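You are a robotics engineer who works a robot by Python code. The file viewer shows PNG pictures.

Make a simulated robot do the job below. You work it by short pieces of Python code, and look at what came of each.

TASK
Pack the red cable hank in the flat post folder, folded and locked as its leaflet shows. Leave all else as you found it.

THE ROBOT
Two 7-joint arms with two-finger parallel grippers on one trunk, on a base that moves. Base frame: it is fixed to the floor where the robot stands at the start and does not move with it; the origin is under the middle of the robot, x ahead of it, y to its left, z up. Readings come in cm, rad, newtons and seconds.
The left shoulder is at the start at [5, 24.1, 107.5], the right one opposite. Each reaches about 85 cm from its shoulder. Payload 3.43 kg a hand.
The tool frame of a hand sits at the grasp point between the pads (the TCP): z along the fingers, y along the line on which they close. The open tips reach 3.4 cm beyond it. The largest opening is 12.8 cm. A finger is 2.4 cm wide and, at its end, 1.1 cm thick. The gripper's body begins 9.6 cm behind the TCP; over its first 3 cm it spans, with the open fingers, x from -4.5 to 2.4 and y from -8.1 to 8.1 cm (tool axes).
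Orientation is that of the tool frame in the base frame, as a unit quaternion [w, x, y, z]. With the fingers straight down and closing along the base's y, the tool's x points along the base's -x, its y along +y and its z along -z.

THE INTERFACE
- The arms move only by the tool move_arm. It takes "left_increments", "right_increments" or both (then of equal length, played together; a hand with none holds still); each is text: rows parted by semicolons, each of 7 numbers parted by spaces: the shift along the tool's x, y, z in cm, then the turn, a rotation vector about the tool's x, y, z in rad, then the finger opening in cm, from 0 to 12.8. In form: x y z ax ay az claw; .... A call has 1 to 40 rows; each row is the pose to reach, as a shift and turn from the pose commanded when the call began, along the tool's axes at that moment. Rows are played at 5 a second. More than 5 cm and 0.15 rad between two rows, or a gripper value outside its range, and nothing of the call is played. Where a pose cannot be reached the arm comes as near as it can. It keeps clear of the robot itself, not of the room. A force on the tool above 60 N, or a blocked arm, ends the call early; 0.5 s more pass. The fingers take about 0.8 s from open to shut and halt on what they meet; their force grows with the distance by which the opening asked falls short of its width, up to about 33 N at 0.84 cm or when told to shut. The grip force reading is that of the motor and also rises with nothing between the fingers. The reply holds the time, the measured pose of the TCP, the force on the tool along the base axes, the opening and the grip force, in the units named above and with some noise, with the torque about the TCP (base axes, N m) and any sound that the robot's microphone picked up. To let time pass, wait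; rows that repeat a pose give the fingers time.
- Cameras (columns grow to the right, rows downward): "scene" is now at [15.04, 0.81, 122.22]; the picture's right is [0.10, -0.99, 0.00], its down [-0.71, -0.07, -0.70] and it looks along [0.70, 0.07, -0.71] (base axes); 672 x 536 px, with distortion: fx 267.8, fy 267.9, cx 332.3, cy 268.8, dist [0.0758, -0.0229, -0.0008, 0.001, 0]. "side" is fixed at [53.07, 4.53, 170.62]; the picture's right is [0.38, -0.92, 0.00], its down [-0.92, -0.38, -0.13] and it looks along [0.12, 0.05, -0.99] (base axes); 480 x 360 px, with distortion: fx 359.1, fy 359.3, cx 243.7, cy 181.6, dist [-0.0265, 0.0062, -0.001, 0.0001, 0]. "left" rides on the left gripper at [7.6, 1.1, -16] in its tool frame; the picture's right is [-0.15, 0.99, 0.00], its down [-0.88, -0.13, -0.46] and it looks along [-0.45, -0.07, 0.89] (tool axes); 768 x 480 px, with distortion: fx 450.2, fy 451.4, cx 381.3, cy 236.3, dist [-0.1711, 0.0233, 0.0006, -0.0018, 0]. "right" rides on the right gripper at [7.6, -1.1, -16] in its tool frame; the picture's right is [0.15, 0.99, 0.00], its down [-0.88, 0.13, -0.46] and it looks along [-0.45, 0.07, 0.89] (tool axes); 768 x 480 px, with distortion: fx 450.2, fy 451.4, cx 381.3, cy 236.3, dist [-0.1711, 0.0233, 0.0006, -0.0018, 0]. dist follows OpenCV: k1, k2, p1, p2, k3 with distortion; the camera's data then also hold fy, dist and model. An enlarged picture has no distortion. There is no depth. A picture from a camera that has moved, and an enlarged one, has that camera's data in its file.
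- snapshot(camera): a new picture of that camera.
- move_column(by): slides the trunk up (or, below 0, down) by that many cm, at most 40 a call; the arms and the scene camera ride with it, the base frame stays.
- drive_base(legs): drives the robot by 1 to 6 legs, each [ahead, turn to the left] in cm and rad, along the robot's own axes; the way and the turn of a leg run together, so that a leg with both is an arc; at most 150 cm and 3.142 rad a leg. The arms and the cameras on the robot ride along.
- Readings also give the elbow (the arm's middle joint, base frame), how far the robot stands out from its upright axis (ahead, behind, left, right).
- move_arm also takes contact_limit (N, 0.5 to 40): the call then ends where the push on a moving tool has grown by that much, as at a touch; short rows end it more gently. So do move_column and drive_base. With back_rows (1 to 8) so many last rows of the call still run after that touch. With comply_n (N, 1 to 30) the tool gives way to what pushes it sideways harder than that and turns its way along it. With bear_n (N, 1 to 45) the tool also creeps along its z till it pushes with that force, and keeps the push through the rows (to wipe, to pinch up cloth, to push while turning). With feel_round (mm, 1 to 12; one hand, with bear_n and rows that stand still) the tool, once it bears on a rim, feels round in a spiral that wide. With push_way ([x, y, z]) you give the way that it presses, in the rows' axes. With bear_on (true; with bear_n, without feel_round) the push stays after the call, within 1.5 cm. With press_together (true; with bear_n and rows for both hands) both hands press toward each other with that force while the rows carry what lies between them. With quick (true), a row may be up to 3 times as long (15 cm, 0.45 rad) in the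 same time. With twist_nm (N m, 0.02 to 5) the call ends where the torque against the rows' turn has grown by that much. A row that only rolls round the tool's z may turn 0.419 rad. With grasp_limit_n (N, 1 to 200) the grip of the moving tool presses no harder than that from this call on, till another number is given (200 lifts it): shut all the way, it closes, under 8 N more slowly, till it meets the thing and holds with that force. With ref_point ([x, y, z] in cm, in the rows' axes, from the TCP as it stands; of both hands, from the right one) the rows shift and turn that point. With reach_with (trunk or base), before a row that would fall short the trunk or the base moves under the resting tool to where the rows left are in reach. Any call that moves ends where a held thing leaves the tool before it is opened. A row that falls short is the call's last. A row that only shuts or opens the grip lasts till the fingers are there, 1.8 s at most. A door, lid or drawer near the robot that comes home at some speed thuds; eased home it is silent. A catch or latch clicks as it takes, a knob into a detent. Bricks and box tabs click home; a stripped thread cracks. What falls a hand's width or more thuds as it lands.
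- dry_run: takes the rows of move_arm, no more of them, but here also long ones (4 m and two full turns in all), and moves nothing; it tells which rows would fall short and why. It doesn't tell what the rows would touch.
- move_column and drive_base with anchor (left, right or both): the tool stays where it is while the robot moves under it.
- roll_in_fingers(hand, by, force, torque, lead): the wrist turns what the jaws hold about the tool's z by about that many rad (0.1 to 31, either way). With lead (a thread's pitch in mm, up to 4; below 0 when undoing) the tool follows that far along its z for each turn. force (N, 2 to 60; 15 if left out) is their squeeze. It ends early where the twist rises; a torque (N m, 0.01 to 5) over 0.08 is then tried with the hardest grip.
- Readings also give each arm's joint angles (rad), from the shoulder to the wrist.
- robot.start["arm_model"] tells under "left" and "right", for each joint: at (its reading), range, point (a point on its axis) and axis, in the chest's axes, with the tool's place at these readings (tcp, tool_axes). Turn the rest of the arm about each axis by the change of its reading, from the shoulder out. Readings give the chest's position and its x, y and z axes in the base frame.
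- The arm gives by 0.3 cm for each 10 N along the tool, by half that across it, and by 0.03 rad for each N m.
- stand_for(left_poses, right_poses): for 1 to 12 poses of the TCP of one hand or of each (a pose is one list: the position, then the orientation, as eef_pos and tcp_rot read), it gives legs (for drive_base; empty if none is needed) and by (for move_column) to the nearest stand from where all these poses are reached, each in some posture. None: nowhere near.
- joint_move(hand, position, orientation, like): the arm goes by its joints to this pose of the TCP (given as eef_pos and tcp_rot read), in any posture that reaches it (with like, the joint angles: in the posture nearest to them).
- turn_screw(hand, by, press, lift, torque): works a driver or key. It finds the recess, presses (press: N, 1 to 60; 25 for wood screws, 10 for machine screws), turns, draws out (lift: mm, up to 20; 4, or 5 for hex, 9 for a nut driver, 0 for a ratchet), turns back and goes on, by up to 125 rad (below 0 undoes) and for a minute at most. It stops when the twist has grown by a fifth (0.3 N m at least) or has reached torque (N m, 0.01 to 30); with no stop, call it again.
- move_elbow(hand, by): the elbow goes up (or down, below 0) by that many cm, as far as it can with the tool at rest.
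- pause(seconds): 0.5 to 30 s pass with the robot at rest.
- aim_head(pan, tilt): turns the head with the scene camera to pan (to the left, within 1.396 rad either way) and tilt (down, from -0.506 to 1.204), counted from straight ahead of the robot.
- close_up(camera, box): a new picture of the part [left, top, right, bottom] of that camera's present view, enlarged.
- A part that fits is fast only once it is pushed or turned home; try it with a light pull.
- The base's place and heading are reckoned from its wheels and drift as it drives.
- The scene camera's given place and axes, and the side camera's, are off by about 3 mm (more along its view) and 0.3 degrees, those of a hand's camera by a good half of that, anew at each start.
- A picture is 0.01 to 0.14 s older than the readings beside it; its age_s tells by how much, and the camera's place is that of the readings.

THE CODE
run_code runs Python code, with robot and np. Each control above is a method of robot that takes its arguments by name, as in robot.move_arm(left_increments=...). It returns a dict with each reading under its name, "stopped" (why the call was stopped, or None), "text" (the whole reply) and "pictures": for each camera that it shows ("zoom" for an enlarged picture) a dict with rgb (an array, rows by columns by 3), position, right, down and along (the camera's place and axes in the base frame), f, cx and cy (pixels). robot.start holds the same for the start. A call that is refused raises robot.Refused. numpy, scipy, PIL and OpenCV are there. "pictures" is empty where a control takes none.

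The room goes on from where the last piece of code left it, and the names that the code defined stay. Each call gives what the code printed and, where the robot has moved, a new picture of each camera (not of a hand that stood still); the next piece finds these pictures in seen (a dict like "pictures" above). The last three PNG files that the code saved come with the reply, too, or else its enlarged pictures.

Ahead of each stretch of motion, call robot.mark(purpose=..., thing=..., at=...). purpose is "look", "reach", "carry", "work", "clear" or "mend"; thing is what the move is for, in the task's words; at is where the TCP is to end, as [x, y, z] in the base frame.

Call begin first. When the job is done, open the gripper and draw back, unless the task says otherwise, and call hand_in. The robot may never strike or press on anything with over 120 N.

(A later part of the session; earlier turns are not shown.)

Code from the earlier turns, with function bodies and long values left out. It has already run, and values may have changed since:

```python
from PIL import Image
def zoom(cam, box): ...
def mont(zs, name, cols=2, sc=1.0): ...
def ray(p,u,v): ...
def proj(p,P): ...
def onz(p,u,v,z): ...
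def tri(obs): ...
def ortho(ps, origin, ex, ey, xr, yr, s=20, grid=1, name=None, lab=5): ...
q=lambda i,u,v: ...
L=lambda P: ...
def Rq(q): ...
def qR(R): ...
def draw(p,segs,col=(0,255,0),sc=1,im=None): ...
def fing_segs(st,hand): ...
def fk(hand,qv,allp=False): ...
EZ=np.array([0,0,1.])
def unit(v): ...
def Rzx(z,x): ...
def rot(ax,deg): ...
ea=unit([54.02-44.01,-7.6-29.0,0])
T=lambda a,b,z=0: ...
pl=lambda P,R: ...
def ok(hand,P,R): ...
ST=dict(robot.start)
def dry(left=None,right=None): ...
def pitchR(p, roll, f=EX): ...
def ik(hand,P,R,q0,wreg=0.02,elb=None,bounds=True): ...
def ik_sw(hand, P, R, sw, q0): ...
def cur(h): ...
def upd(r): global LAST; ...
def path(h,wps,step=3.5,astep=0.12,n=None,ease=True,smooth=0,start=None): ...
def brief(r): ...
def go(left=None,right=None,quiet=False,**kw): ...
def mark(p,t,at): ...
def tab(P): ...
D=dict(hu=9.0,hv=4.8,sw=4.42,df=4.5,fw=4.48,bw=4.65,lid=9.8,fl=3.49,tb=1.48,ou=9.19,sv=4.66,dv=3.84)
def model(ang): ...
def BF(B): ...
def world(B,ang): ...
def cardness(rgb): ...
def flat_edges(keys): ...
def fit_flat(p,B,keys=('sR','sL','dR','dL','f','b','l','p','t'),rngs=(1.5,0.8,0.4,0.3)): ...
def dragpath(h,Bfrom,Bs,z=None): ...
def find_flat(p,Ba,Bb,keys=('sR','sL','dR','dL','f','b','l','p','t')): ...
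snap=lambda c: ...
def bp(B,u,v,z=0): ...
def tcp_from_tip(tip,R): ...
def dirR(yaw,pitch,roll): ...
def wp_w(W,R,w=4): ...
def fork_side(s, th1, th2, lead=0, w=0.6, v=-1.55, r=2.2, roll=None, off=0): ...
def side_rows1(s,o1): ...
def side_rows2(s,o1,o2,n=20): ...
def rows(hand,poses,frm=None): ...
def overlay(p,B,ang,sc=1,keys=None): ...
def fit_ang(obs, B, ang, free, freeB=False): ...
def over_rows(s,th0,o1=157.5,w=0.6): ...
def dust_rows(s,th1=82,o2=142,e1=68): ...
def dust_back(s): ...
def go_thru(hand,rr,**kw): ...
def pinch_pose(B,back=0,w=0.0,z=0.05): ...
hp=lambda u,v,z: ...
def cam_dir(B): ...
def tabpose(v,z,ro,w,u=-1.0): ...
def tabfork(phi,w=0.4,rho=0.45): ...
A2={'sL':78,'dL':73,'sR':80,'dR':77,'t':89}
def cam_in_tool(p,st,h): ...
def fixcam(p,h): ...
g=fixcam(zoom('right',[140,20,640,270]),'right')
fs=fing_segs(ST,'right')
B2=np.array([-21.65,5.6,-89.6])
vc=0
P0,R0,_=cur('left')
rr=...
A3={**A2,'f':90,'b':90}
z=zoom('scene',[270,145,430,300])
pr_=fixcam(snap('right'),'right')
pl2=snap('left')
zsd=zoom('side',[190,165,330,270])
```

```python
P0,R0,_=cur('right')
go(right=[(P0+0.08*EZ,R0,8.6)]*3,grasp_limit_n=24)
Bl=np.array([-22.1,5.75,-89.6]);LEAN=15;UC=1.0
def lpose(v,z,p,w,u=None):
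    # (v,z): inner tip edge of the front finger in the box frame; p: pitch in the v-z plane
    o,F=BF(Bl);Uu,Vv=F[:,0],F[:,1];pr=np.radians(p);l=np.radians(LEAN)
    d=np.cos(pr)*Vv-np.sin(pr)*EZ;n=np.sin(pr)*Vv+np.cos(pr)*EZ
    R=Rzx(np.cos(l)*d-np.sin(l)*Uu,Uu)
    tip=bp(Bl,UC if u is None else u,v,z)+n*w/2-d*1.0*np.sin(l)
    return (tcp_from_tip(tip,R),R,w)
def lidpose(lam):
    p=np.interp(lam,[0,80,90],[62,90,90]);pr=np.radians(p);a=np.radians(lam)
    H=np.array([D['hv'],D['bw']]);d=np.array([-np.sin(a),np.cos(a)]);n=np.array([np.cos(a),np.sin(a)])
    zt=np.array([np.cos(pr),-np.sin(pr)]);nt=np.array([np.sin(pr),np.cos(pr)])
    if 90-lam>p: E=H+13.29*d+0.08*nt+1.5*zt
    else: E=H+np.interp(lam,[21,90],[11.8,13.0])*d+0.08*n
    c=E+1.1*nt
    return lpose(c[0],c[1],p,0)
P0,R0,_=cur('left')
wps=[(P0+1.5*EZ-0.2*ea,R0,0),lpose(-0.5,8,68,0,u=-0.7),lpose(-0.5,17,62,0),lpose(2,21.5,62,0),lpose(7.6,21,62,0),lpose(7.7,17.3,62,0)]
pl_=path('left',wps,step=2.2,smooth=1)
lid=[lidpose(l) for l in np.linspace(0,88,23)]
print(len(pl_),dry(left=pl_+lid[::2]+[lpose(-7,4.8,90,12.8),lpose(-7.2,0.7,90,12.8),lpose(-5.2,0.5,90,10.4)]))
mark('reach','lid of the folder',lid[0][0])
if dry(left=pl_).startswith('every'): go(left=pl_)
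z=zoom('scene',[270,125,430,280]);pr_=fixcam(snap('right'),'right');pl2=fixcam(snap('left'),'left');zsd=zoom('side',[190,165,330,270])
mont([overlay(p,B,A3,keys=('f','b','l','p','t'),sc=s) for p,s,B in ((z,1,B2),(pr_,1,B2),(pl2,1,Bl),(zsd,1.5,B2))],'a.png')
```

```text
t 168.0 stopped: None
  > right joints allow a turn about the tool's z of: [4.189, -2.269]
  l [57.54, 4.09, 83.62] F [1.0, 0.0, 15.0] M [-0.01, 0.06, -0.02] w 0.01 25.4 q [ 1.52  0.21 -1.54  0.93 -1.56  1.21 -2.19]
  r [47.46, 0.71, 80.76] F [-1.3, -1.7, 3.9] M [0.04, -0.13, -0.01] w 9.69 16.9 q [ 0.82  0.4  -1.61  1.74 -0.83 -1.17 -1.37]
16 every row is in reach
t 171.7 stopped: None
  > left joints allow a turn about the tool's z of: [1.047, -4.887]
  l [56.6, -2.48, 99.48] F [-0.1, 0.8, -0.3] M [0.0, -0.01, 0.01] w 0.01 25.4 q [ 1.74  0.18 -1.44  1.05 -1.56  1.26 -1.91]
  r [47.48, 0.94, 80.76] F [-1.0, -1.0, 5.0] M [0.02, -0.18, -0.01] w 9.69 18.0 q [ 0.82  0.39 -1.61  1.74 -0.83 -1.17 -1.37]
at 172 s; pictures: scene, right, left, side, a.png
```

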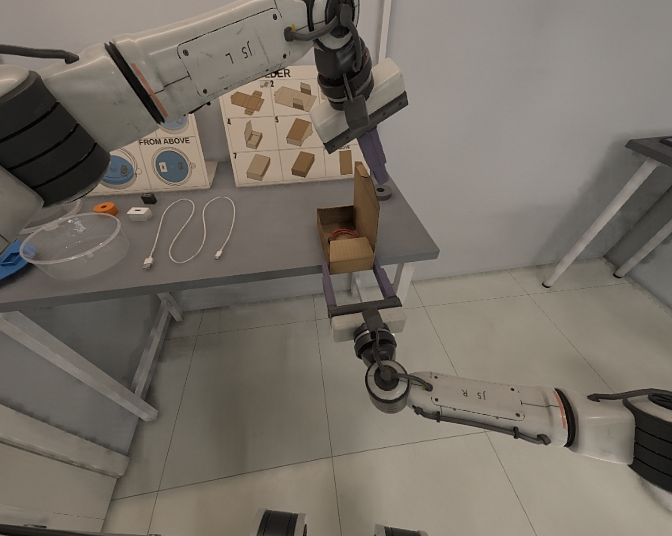

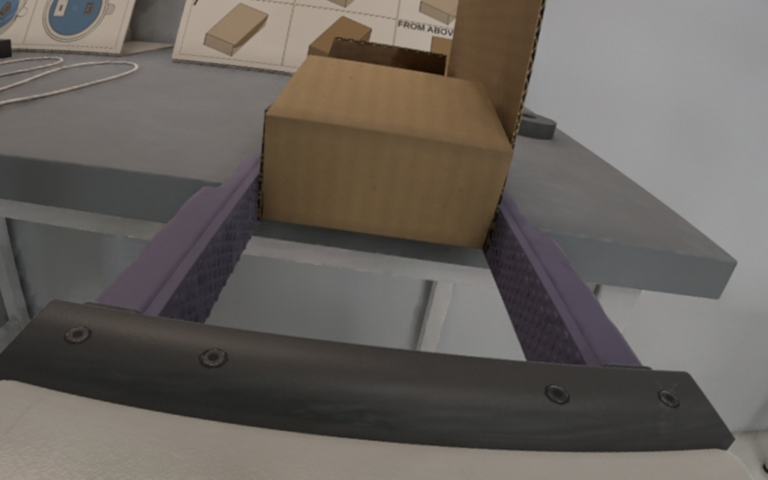

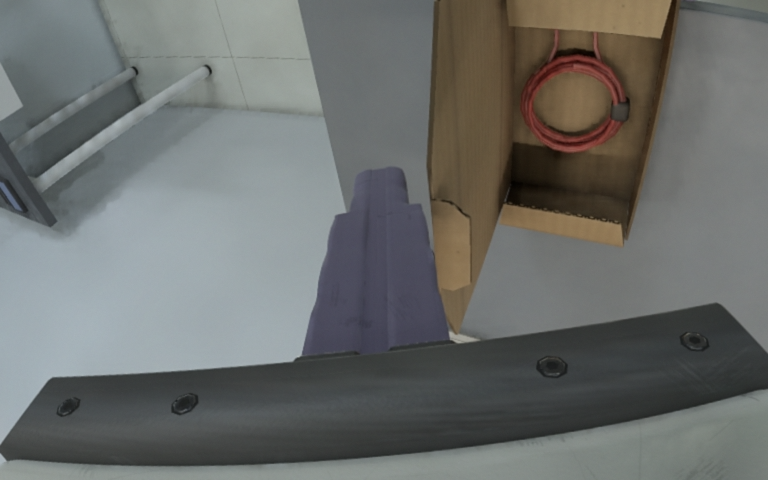

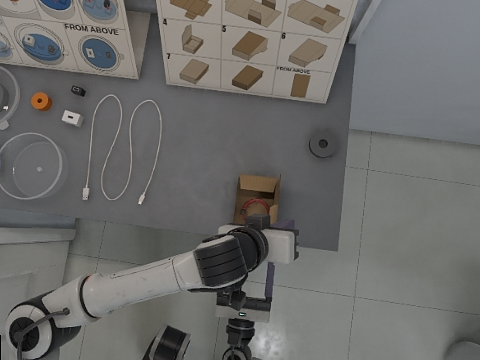

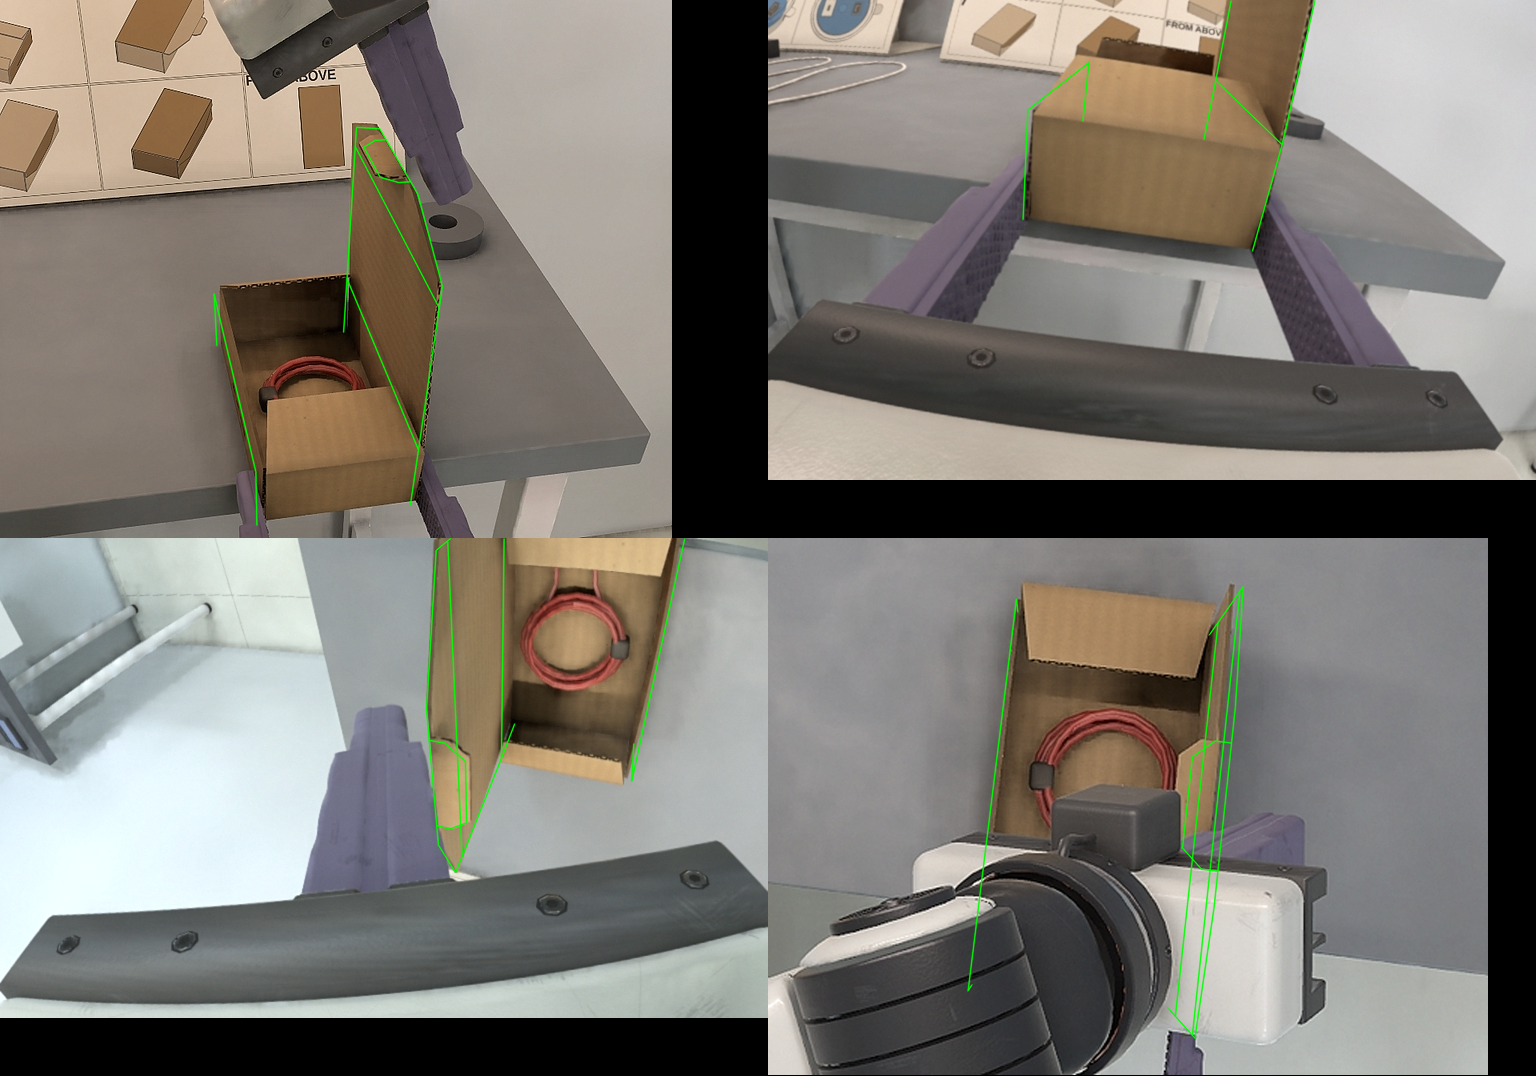

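```python
Bl=np.array([-21.95,5.75,-89.8])
lid=[lidpose(l) for l in np.linspace(0,52,14)]
mark('work','lid of the folder',lidpose(88)[0])
go_thru('left',lid,contact_limit=6)
def views(A,keys=('f','b','l','p','t'),name='a.png',sbox=[280,175,420,290]):
    global z,pr_,pl2,zsd
    z=zoom('scene',sbox);pr_=fixcam(snap('right'),'right');pl2=fixcam(snap('left'),'left');zsd=zoom('side',[190,165,330,270])
    mont([overlay(p,B,A,keys=keys,sc=s) for p,s,B in ((z,1,B2+[.3,.3,0]),(pr_,1,B2),(pl2,1,Bl),(zsd,1.5,B2))],name)
views({**A3,'l':52},sbox=[270,140,430,280])
```

```text
t 177.0 stopped: None
  > left joints allow a turn about the tool's z of: [1.047, -4.887]
  l [53.95, 7.9, 96.12] F [0.7, -0.2, 1.6] M [0.0, 0.05, 0.01] w 0.01 24.8 q [ 1.77  0.33 -1.54  1.23 -1.6   1.47 -1.94]
  r [47.54, 1.03, 80.81] F [-0.5, 1.0, 5.1] M [-0.04, -0.12, 0.1] w 9.69 17.3 q [ 0.82  0.39 -1.61  1.74 -0.83 -1.16 -1.37]
at 177 s; pictures: scene, right, left, side, a.png
```

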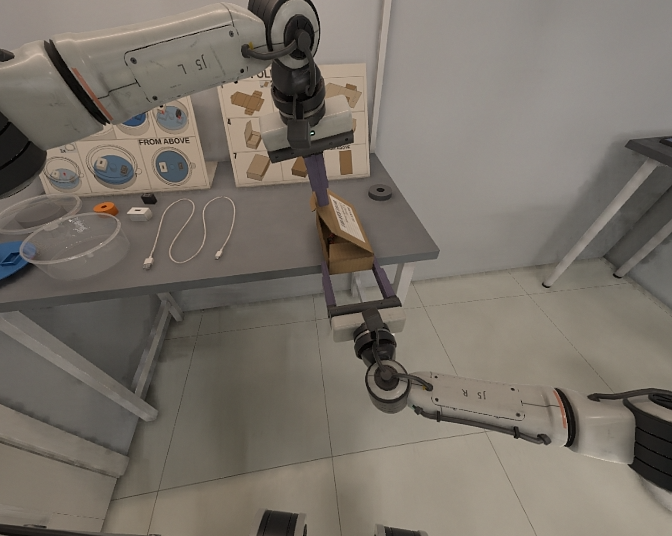

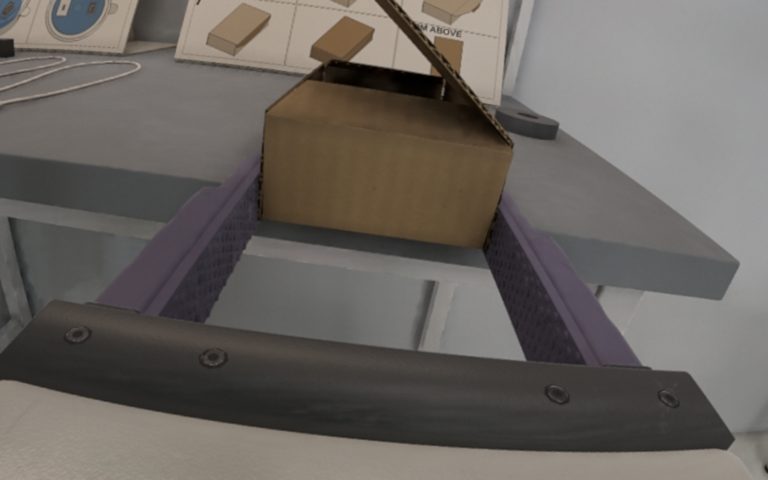

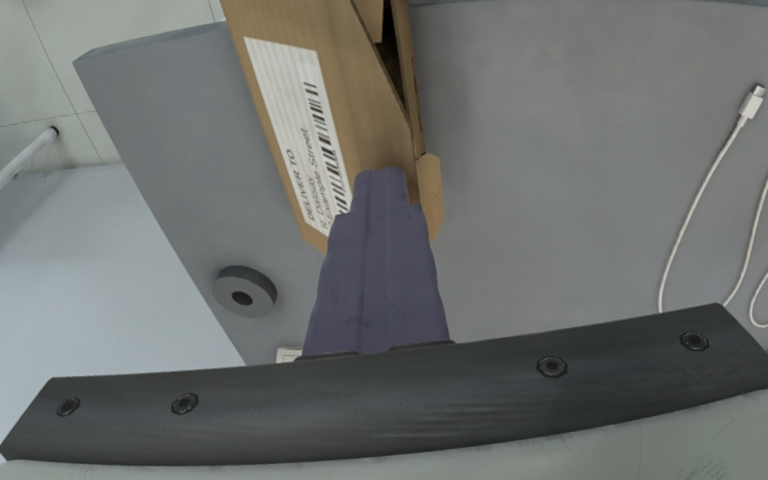

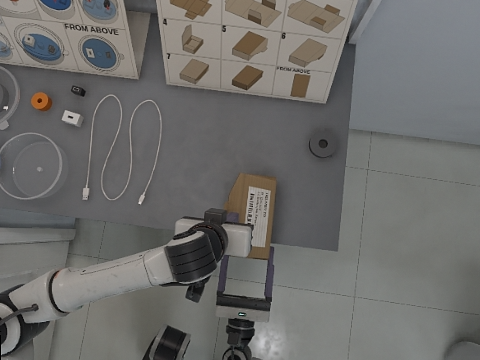

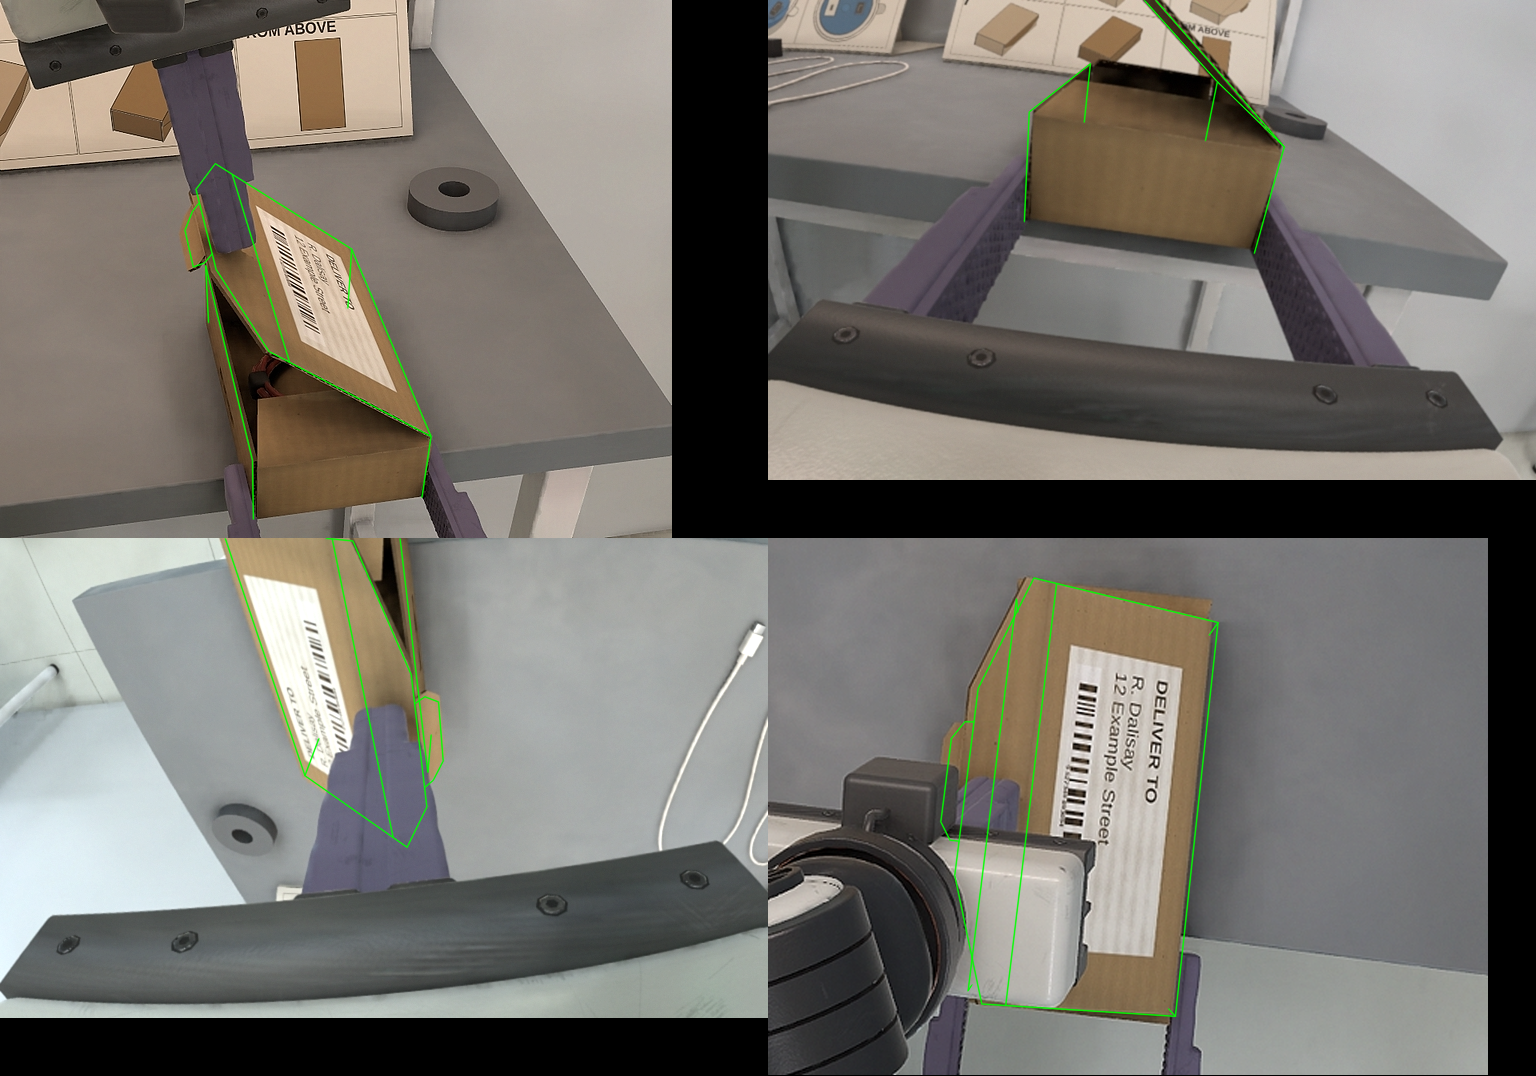

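```python
def lidpose2(lam,w):
    p=np.interp(lam,[52,70,90],[80.2,90,90]);pr=np.radians(p);a=np.radians(lam)
    H=np.array([D['hv'],D['bw']]);d=np.array([-np.sin(a),np.cos(a)]);n=np.array([np.cos(a),np.sin(a)]);nt=np.array([np.sin(pr),np.cos(pr)])
    c=H+np.interp(lam,[52,90],[12.35,13.0])*d+0.08*n+1.1*nt
    return lpose(c[0],c[1],p,w)
lid=[lidpose2(l,w) for l,w in zip(np.linspace(52,86,16)[1:],[0,0,0,1.3,2.4,3.5,4.6,5.7,6.8,7.9,9,10.1,11.2,12.2,12.8])]
lid+=[lid[-1]]
print(dry(left=lid))
go_thru('left',lid,contact_limit=7)
views({**A3,'l':86})
def ltip():
    P,R,_=cur('left');o,F=BF(Bl);w=ST['left_gripper_width'];y=R[:,1]*np.sign(R[:,1]@F[:,1])
    return (P+3.4*R[:,2]-y*w/2-o)@F-[0,0,np.sin(np.radians(LEAN))]
print(ltip())
```

```text
every row is in reach
t 180.9 stopped: None
  > left joints allow a turn about the tool's z of: [1.047, -4.887]
  l [54.77, 3.85, 89.35] F [-1.1, 0.2, 0.7] M [0.1, 0.04, -0.03] w 12.81 0.1 q [ 1.7   0.08 -1.65  0.97 -1.66  1.49 -1.97]
  r [47.49, 0.89, 80.73] F [-0.5, 0.0, 5.6] M [0.01, -0.18, 0.03] w 9.69 17.7 q [ 0.82  0.39 -1.61  1.74 -0.83 -1.17 -1.37]
[ 1.16 -6.92  5.64]
at 181 s; pictures: scene, right, left, side, a.png
```

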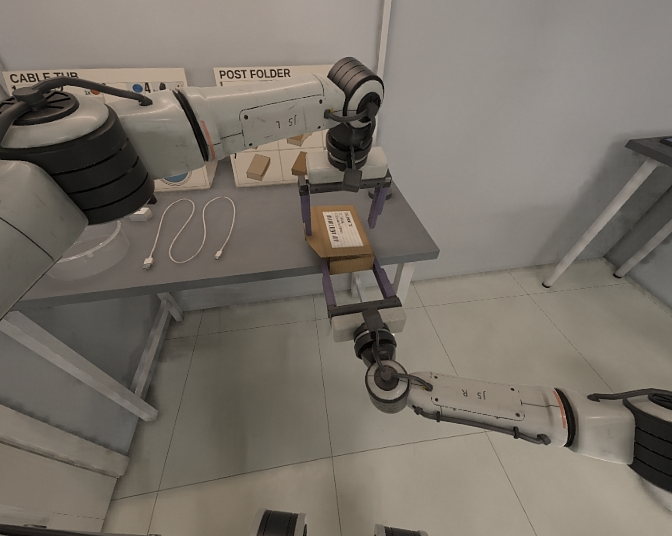

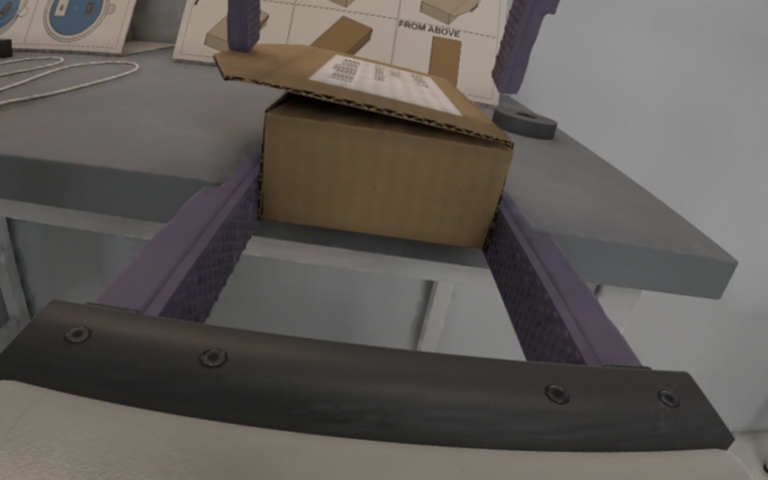

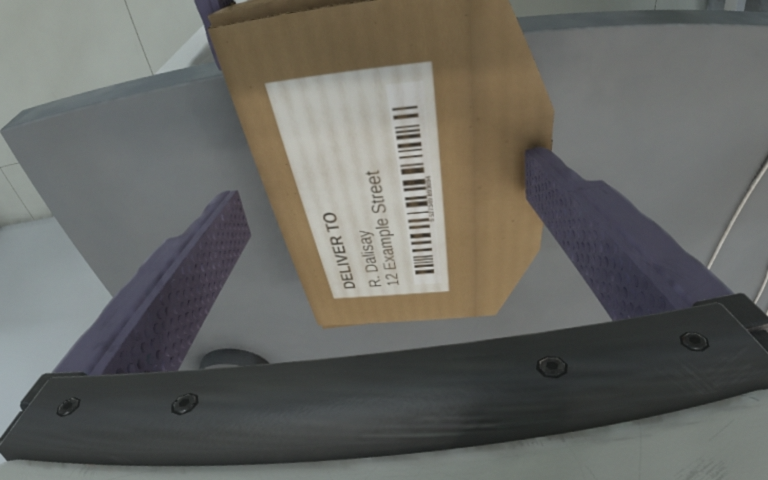

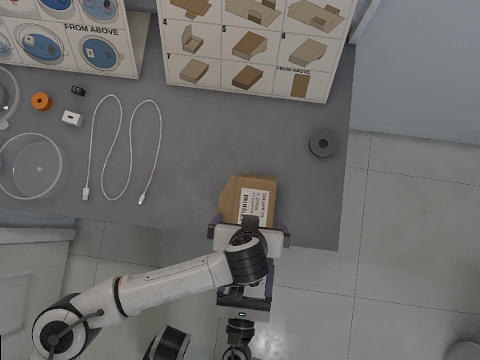

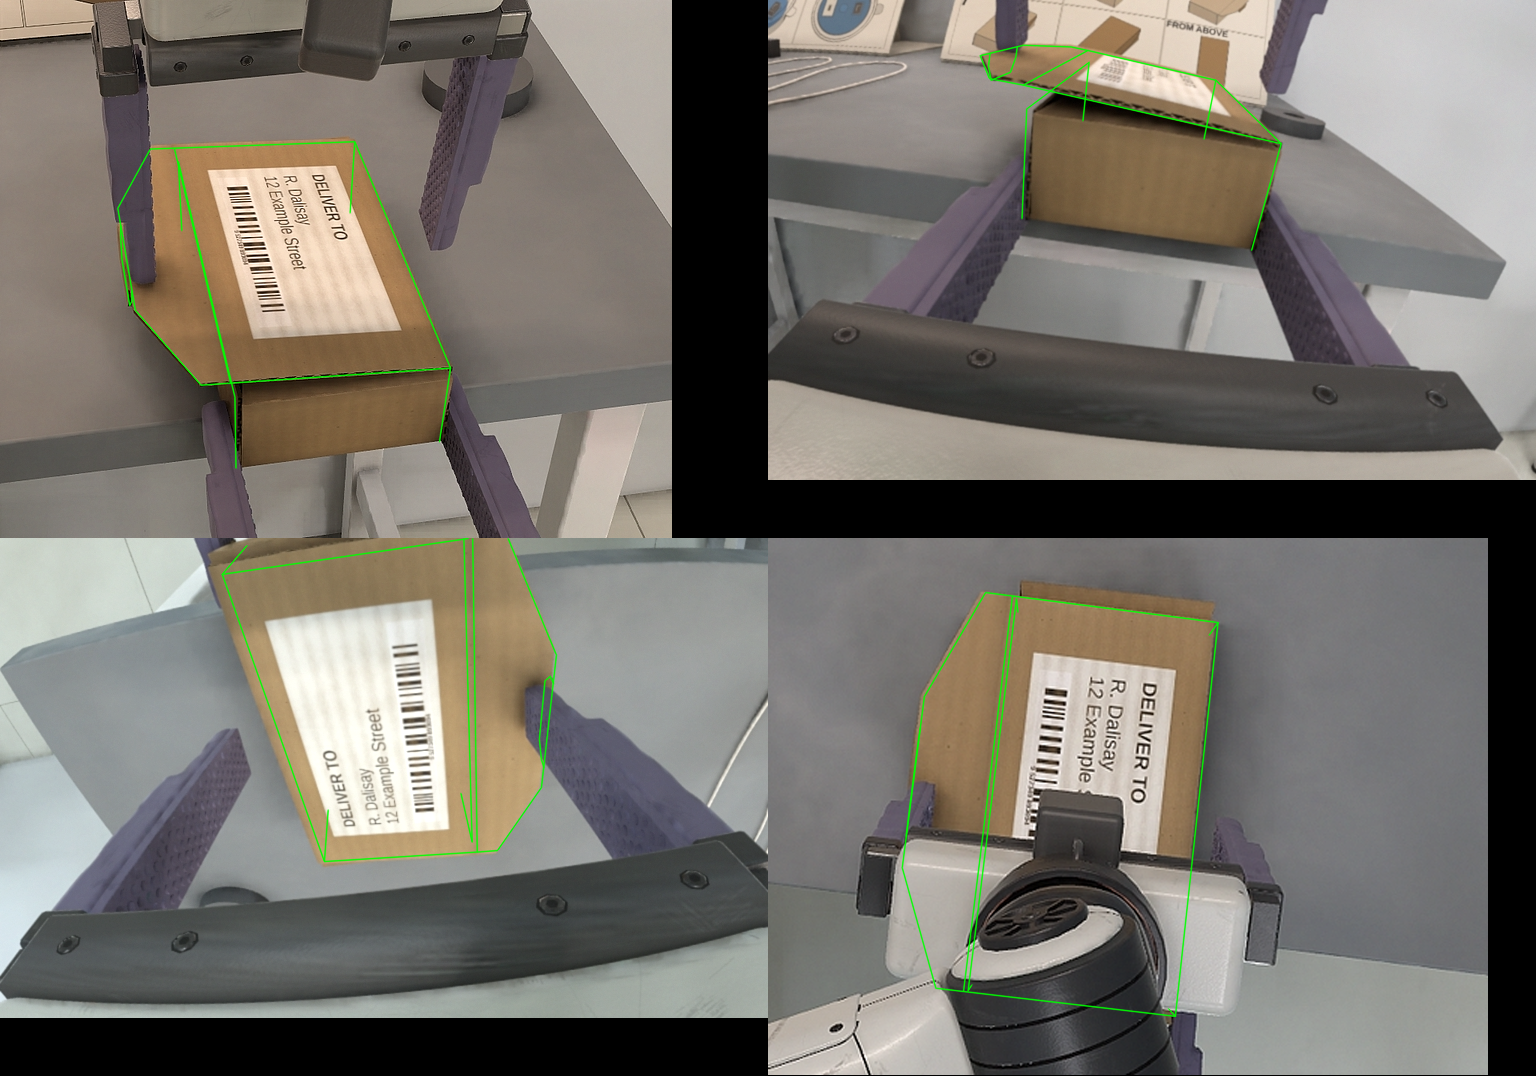

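```python
Bl=np.array([-21.73,5.6,-89.8])
fl=[lpose(v,z_,90,12.8) for v,z_ in ((-7.3,5.1),(-7.4,4.6),(-7.4,4.1),(-7.35,3.6),(-7.25,3.1),(-7.15,2.6),(-7.1,2.1),(-7.1,1.6),(-7.1,1.2),(-7.1,0.9))]
print(dry(left=fl))
mark('work','lid flap of the folder',fl[-1][0])
go_thru('left',fl,contact_limit=10)
print(ltip())
views({**A3,'l':90,'p':54})
zz=[zoom('right',[190,70,330,190]),zoom('left',[440,90,600,230]),zoom('scene',[295,222,345,267])]
mont([draw(p,[]) for p in zz],'b.png')
```

```text
every row is in reach
t 183.4 stopped: None
  > left joints allow a turn about the tool's z of: [1.047, -4.887]
  l [54.98, 3.69, 84.52] F [-1.1, 1.3, 2.0] M [0.09, 0.02, -0.02] w 12.81 0.4 q [ 1.63  0.07 -1.69  0.98 -1.71  1.42 -1.94]
  r [47.51, 0.85, 80.73] F [-0.4, -0.6, 5.0] M [-0.03, -0.1, -0.05] w 9.69 17.6 q [ 0.82  0.39 -1.61  1.74 -0.83 -1.17 -1.38]
[ 0.85 -6.96  0.88]
at 183 s; pictures: scene, right, left, side, a.png, b.png
```

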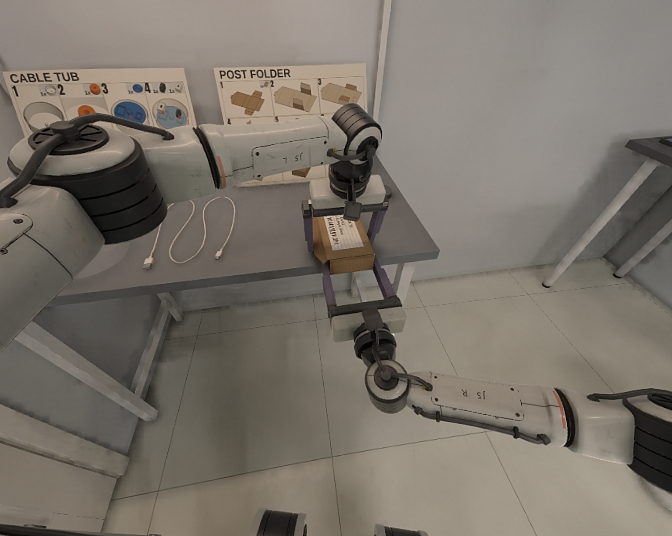

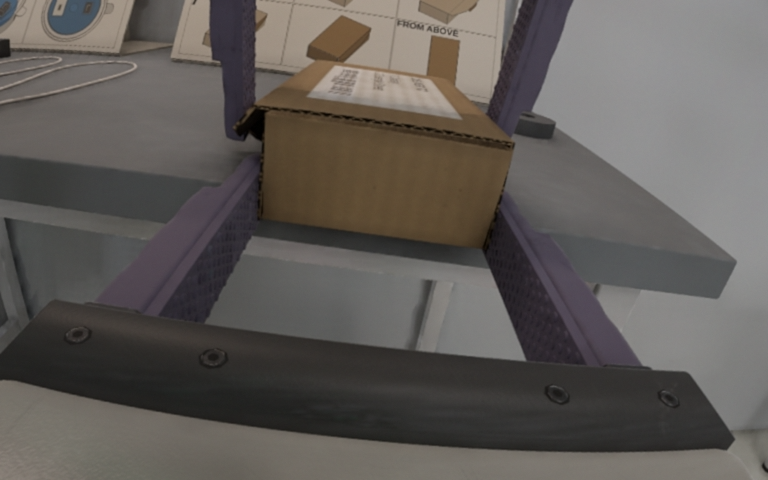

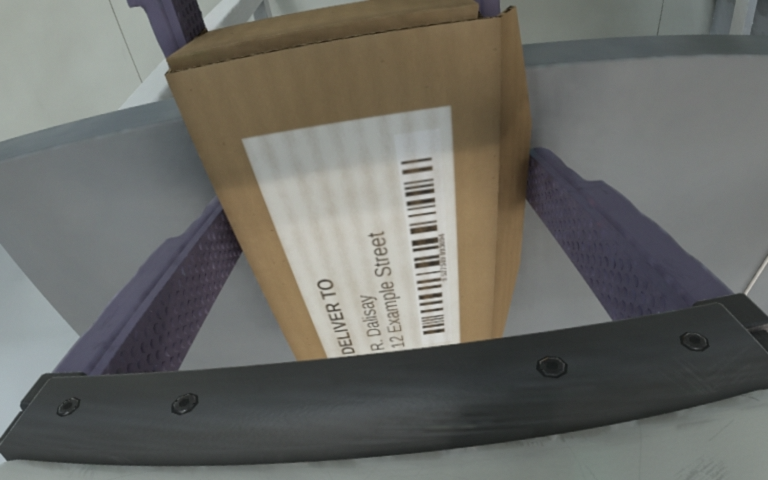

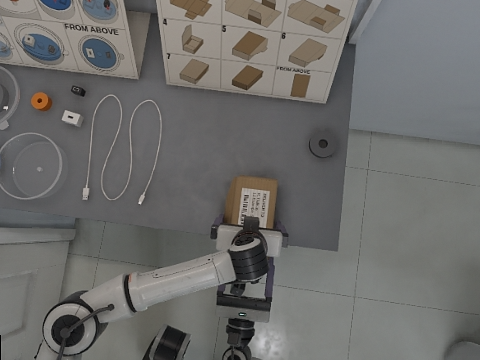

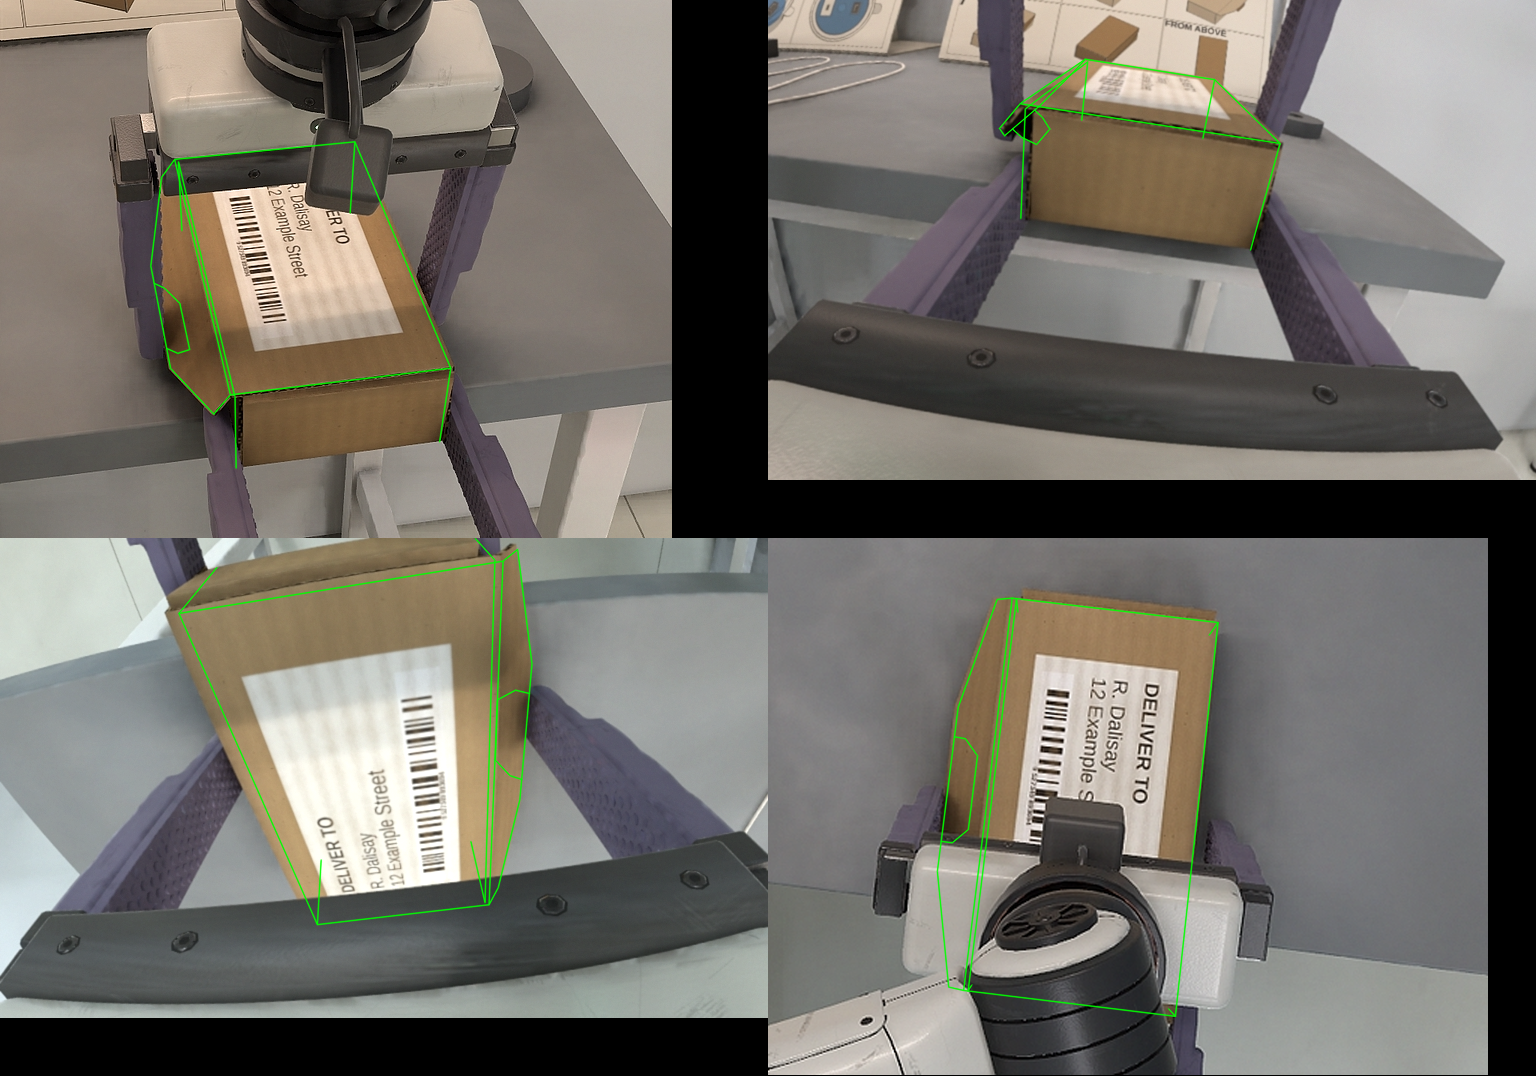

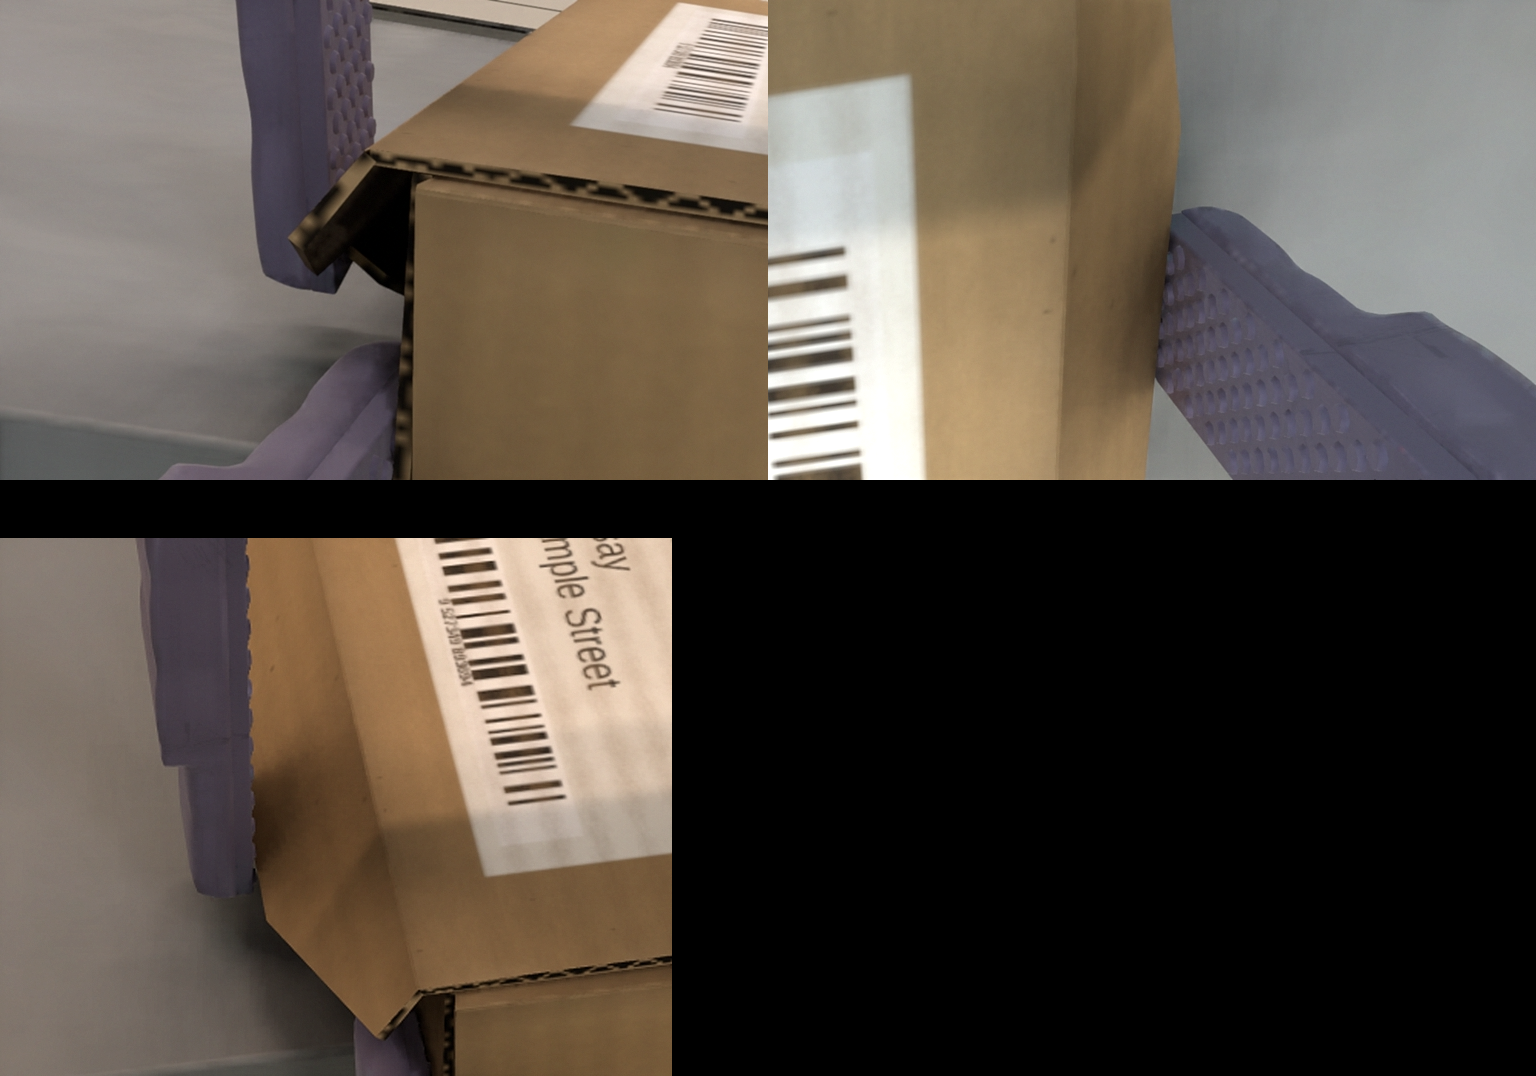

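```python
o,F=BF(Bl);Ub,Vb=F[:,0],F[:,1]
P0,R0,_=cur('left')
rel=lambda dv,dz,w=12.8:(P0+dv*Vb+dz*EZ,R0,w)
mark('work','tab into the slot',P0+1.9*Vb-0.4*EZ)
go(left=[rel(*x) for x in ((0.15,0.06),(0.32,0.11),(0.5,0.13),(0.68,0.13),(0.85,0.08),(1.0,0.02),(1.0,0.02),(1.0,0.02))],contact_limit=5)
print(ltip())
def close3():
    zz=[zoom('right',[190,70,330,190]),zoom('left',[440,90,600,230]),zoom('scene',[295,222,345,267]),zoom('left',[430,0,560,80])]
    mont([np.clip(255*(p['rgb']/255.)**0.6,0,255).astype(np.uint8) for p in zz],'b.png');return zz
zz=close3()
```

```text
t 185.1 stopped: None
  > left joints allow a turn about the tool's z of: [1.047, -4.887]
  l [55.13, 2.74, 84.64] F [1.5, 3.1, -0.4] M [0.07, -0.01, -0.07] w 12.81 0.4 q [ 1.62  0.04 -1.69  0.94 -1.71  1.42 -1.95]
  r [47.53, 0.78, 80.78] F [-0.6, -1.6, 5.7] M [0.08, -0.17, -0.11] w 9.7 17.7 q [ 0.82  0.39 -1.61  1.74 -0.84 -1.17 -1.37]
[ 0.92 -6.    1.  ]
at 185 s; pictures: scene, right, left, side, b.png
```

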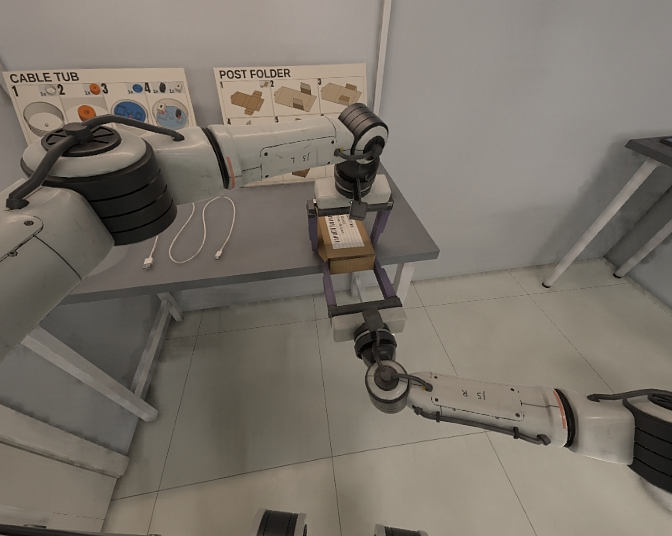

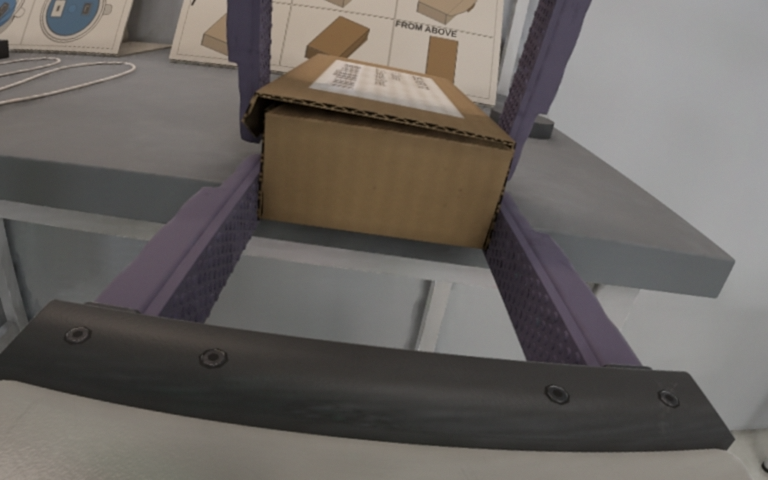

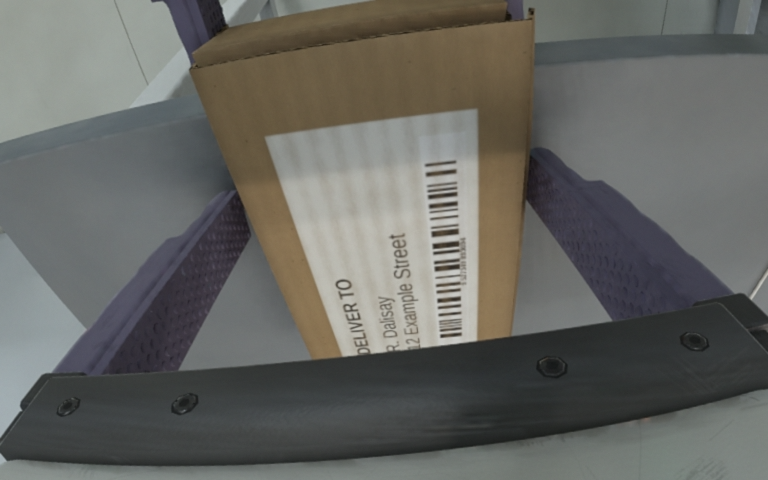

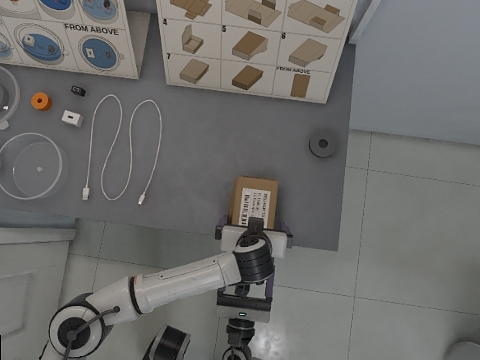

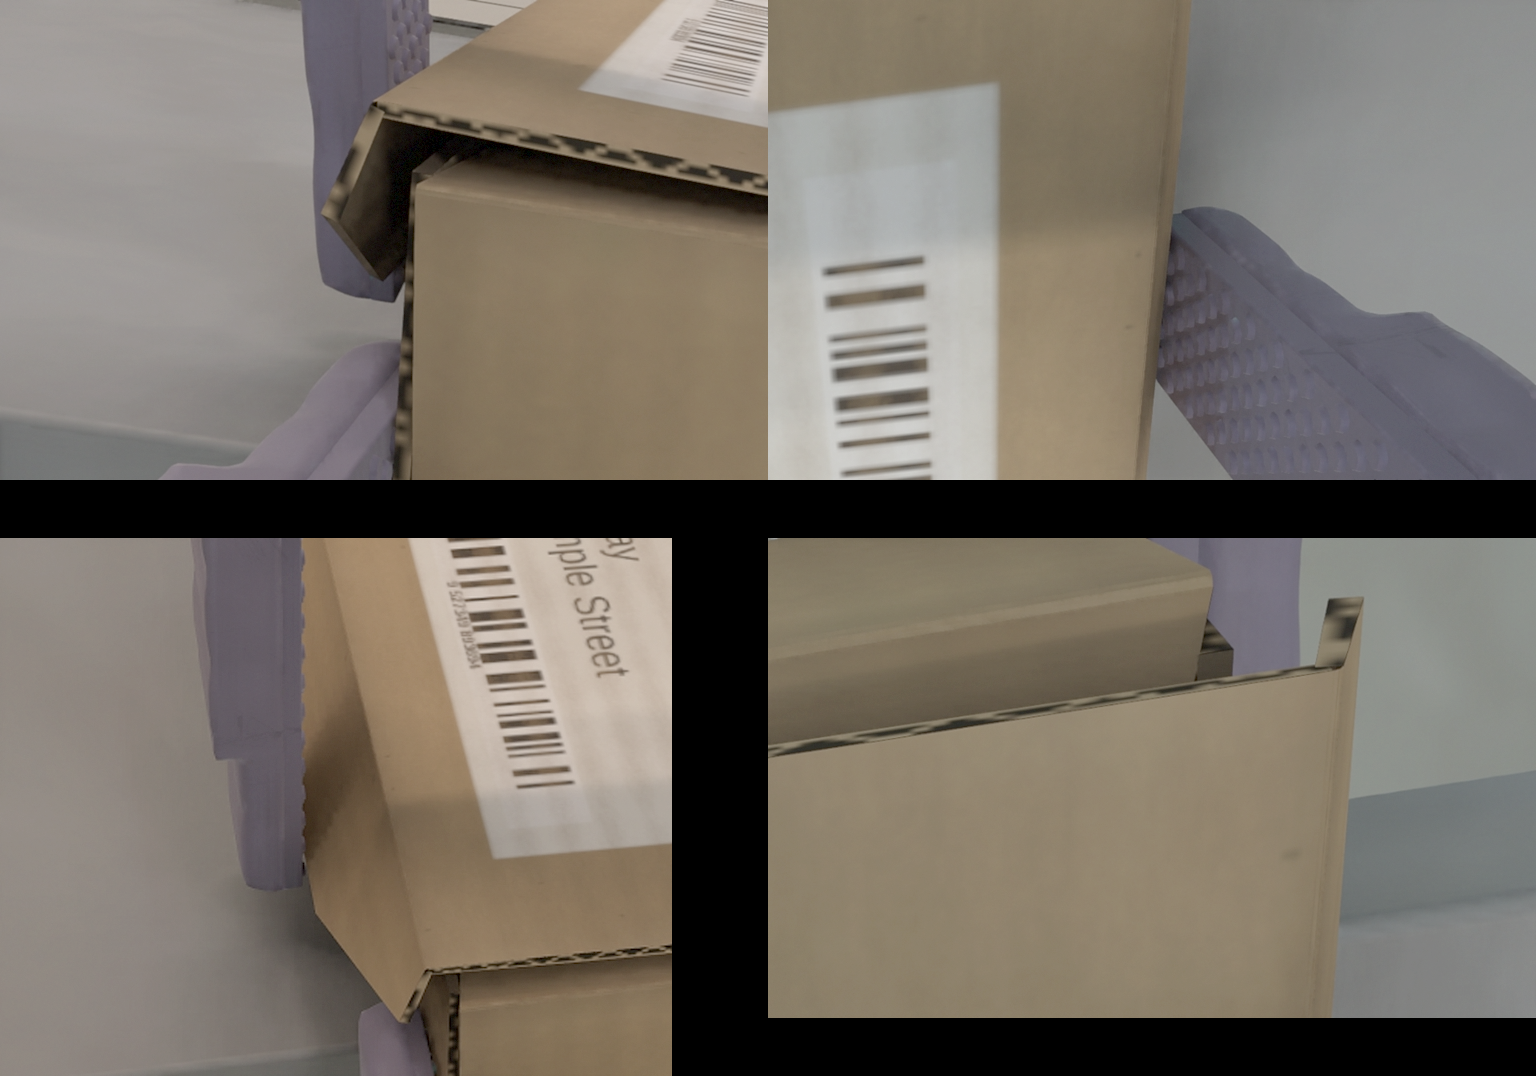

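```python
def endview(name,box=[215,70,335,240],s=110,u=9.19):
    g=fixcam(zoom('right',box),'right');g2=fixcam(zoom('right',[215,75,343,155]),'right')
    P,R,_=cur('right');tip=P+3.4*R[:,2]
    Uu=-R[:,2];Zz=R[:,0];Vv=np.cross(Zz,Uu)
    org=tip+(u-6.33)*Uu-0.6*Zz
    im=ortho([g,g2],org,Vv,Zz,(-8,-2),(-1,6.5),s=s,grid=0.5,lab=1)
    im=np.clip(255*(im/255.)**0.7,0,255).astype(np.uint8)
    if name: Image.fromarray(im).save(name)
    return im
mont([endview(None),endview(None,u=3.97)],'a.png')
```

```text
at 185 s; pictures: a.png
```

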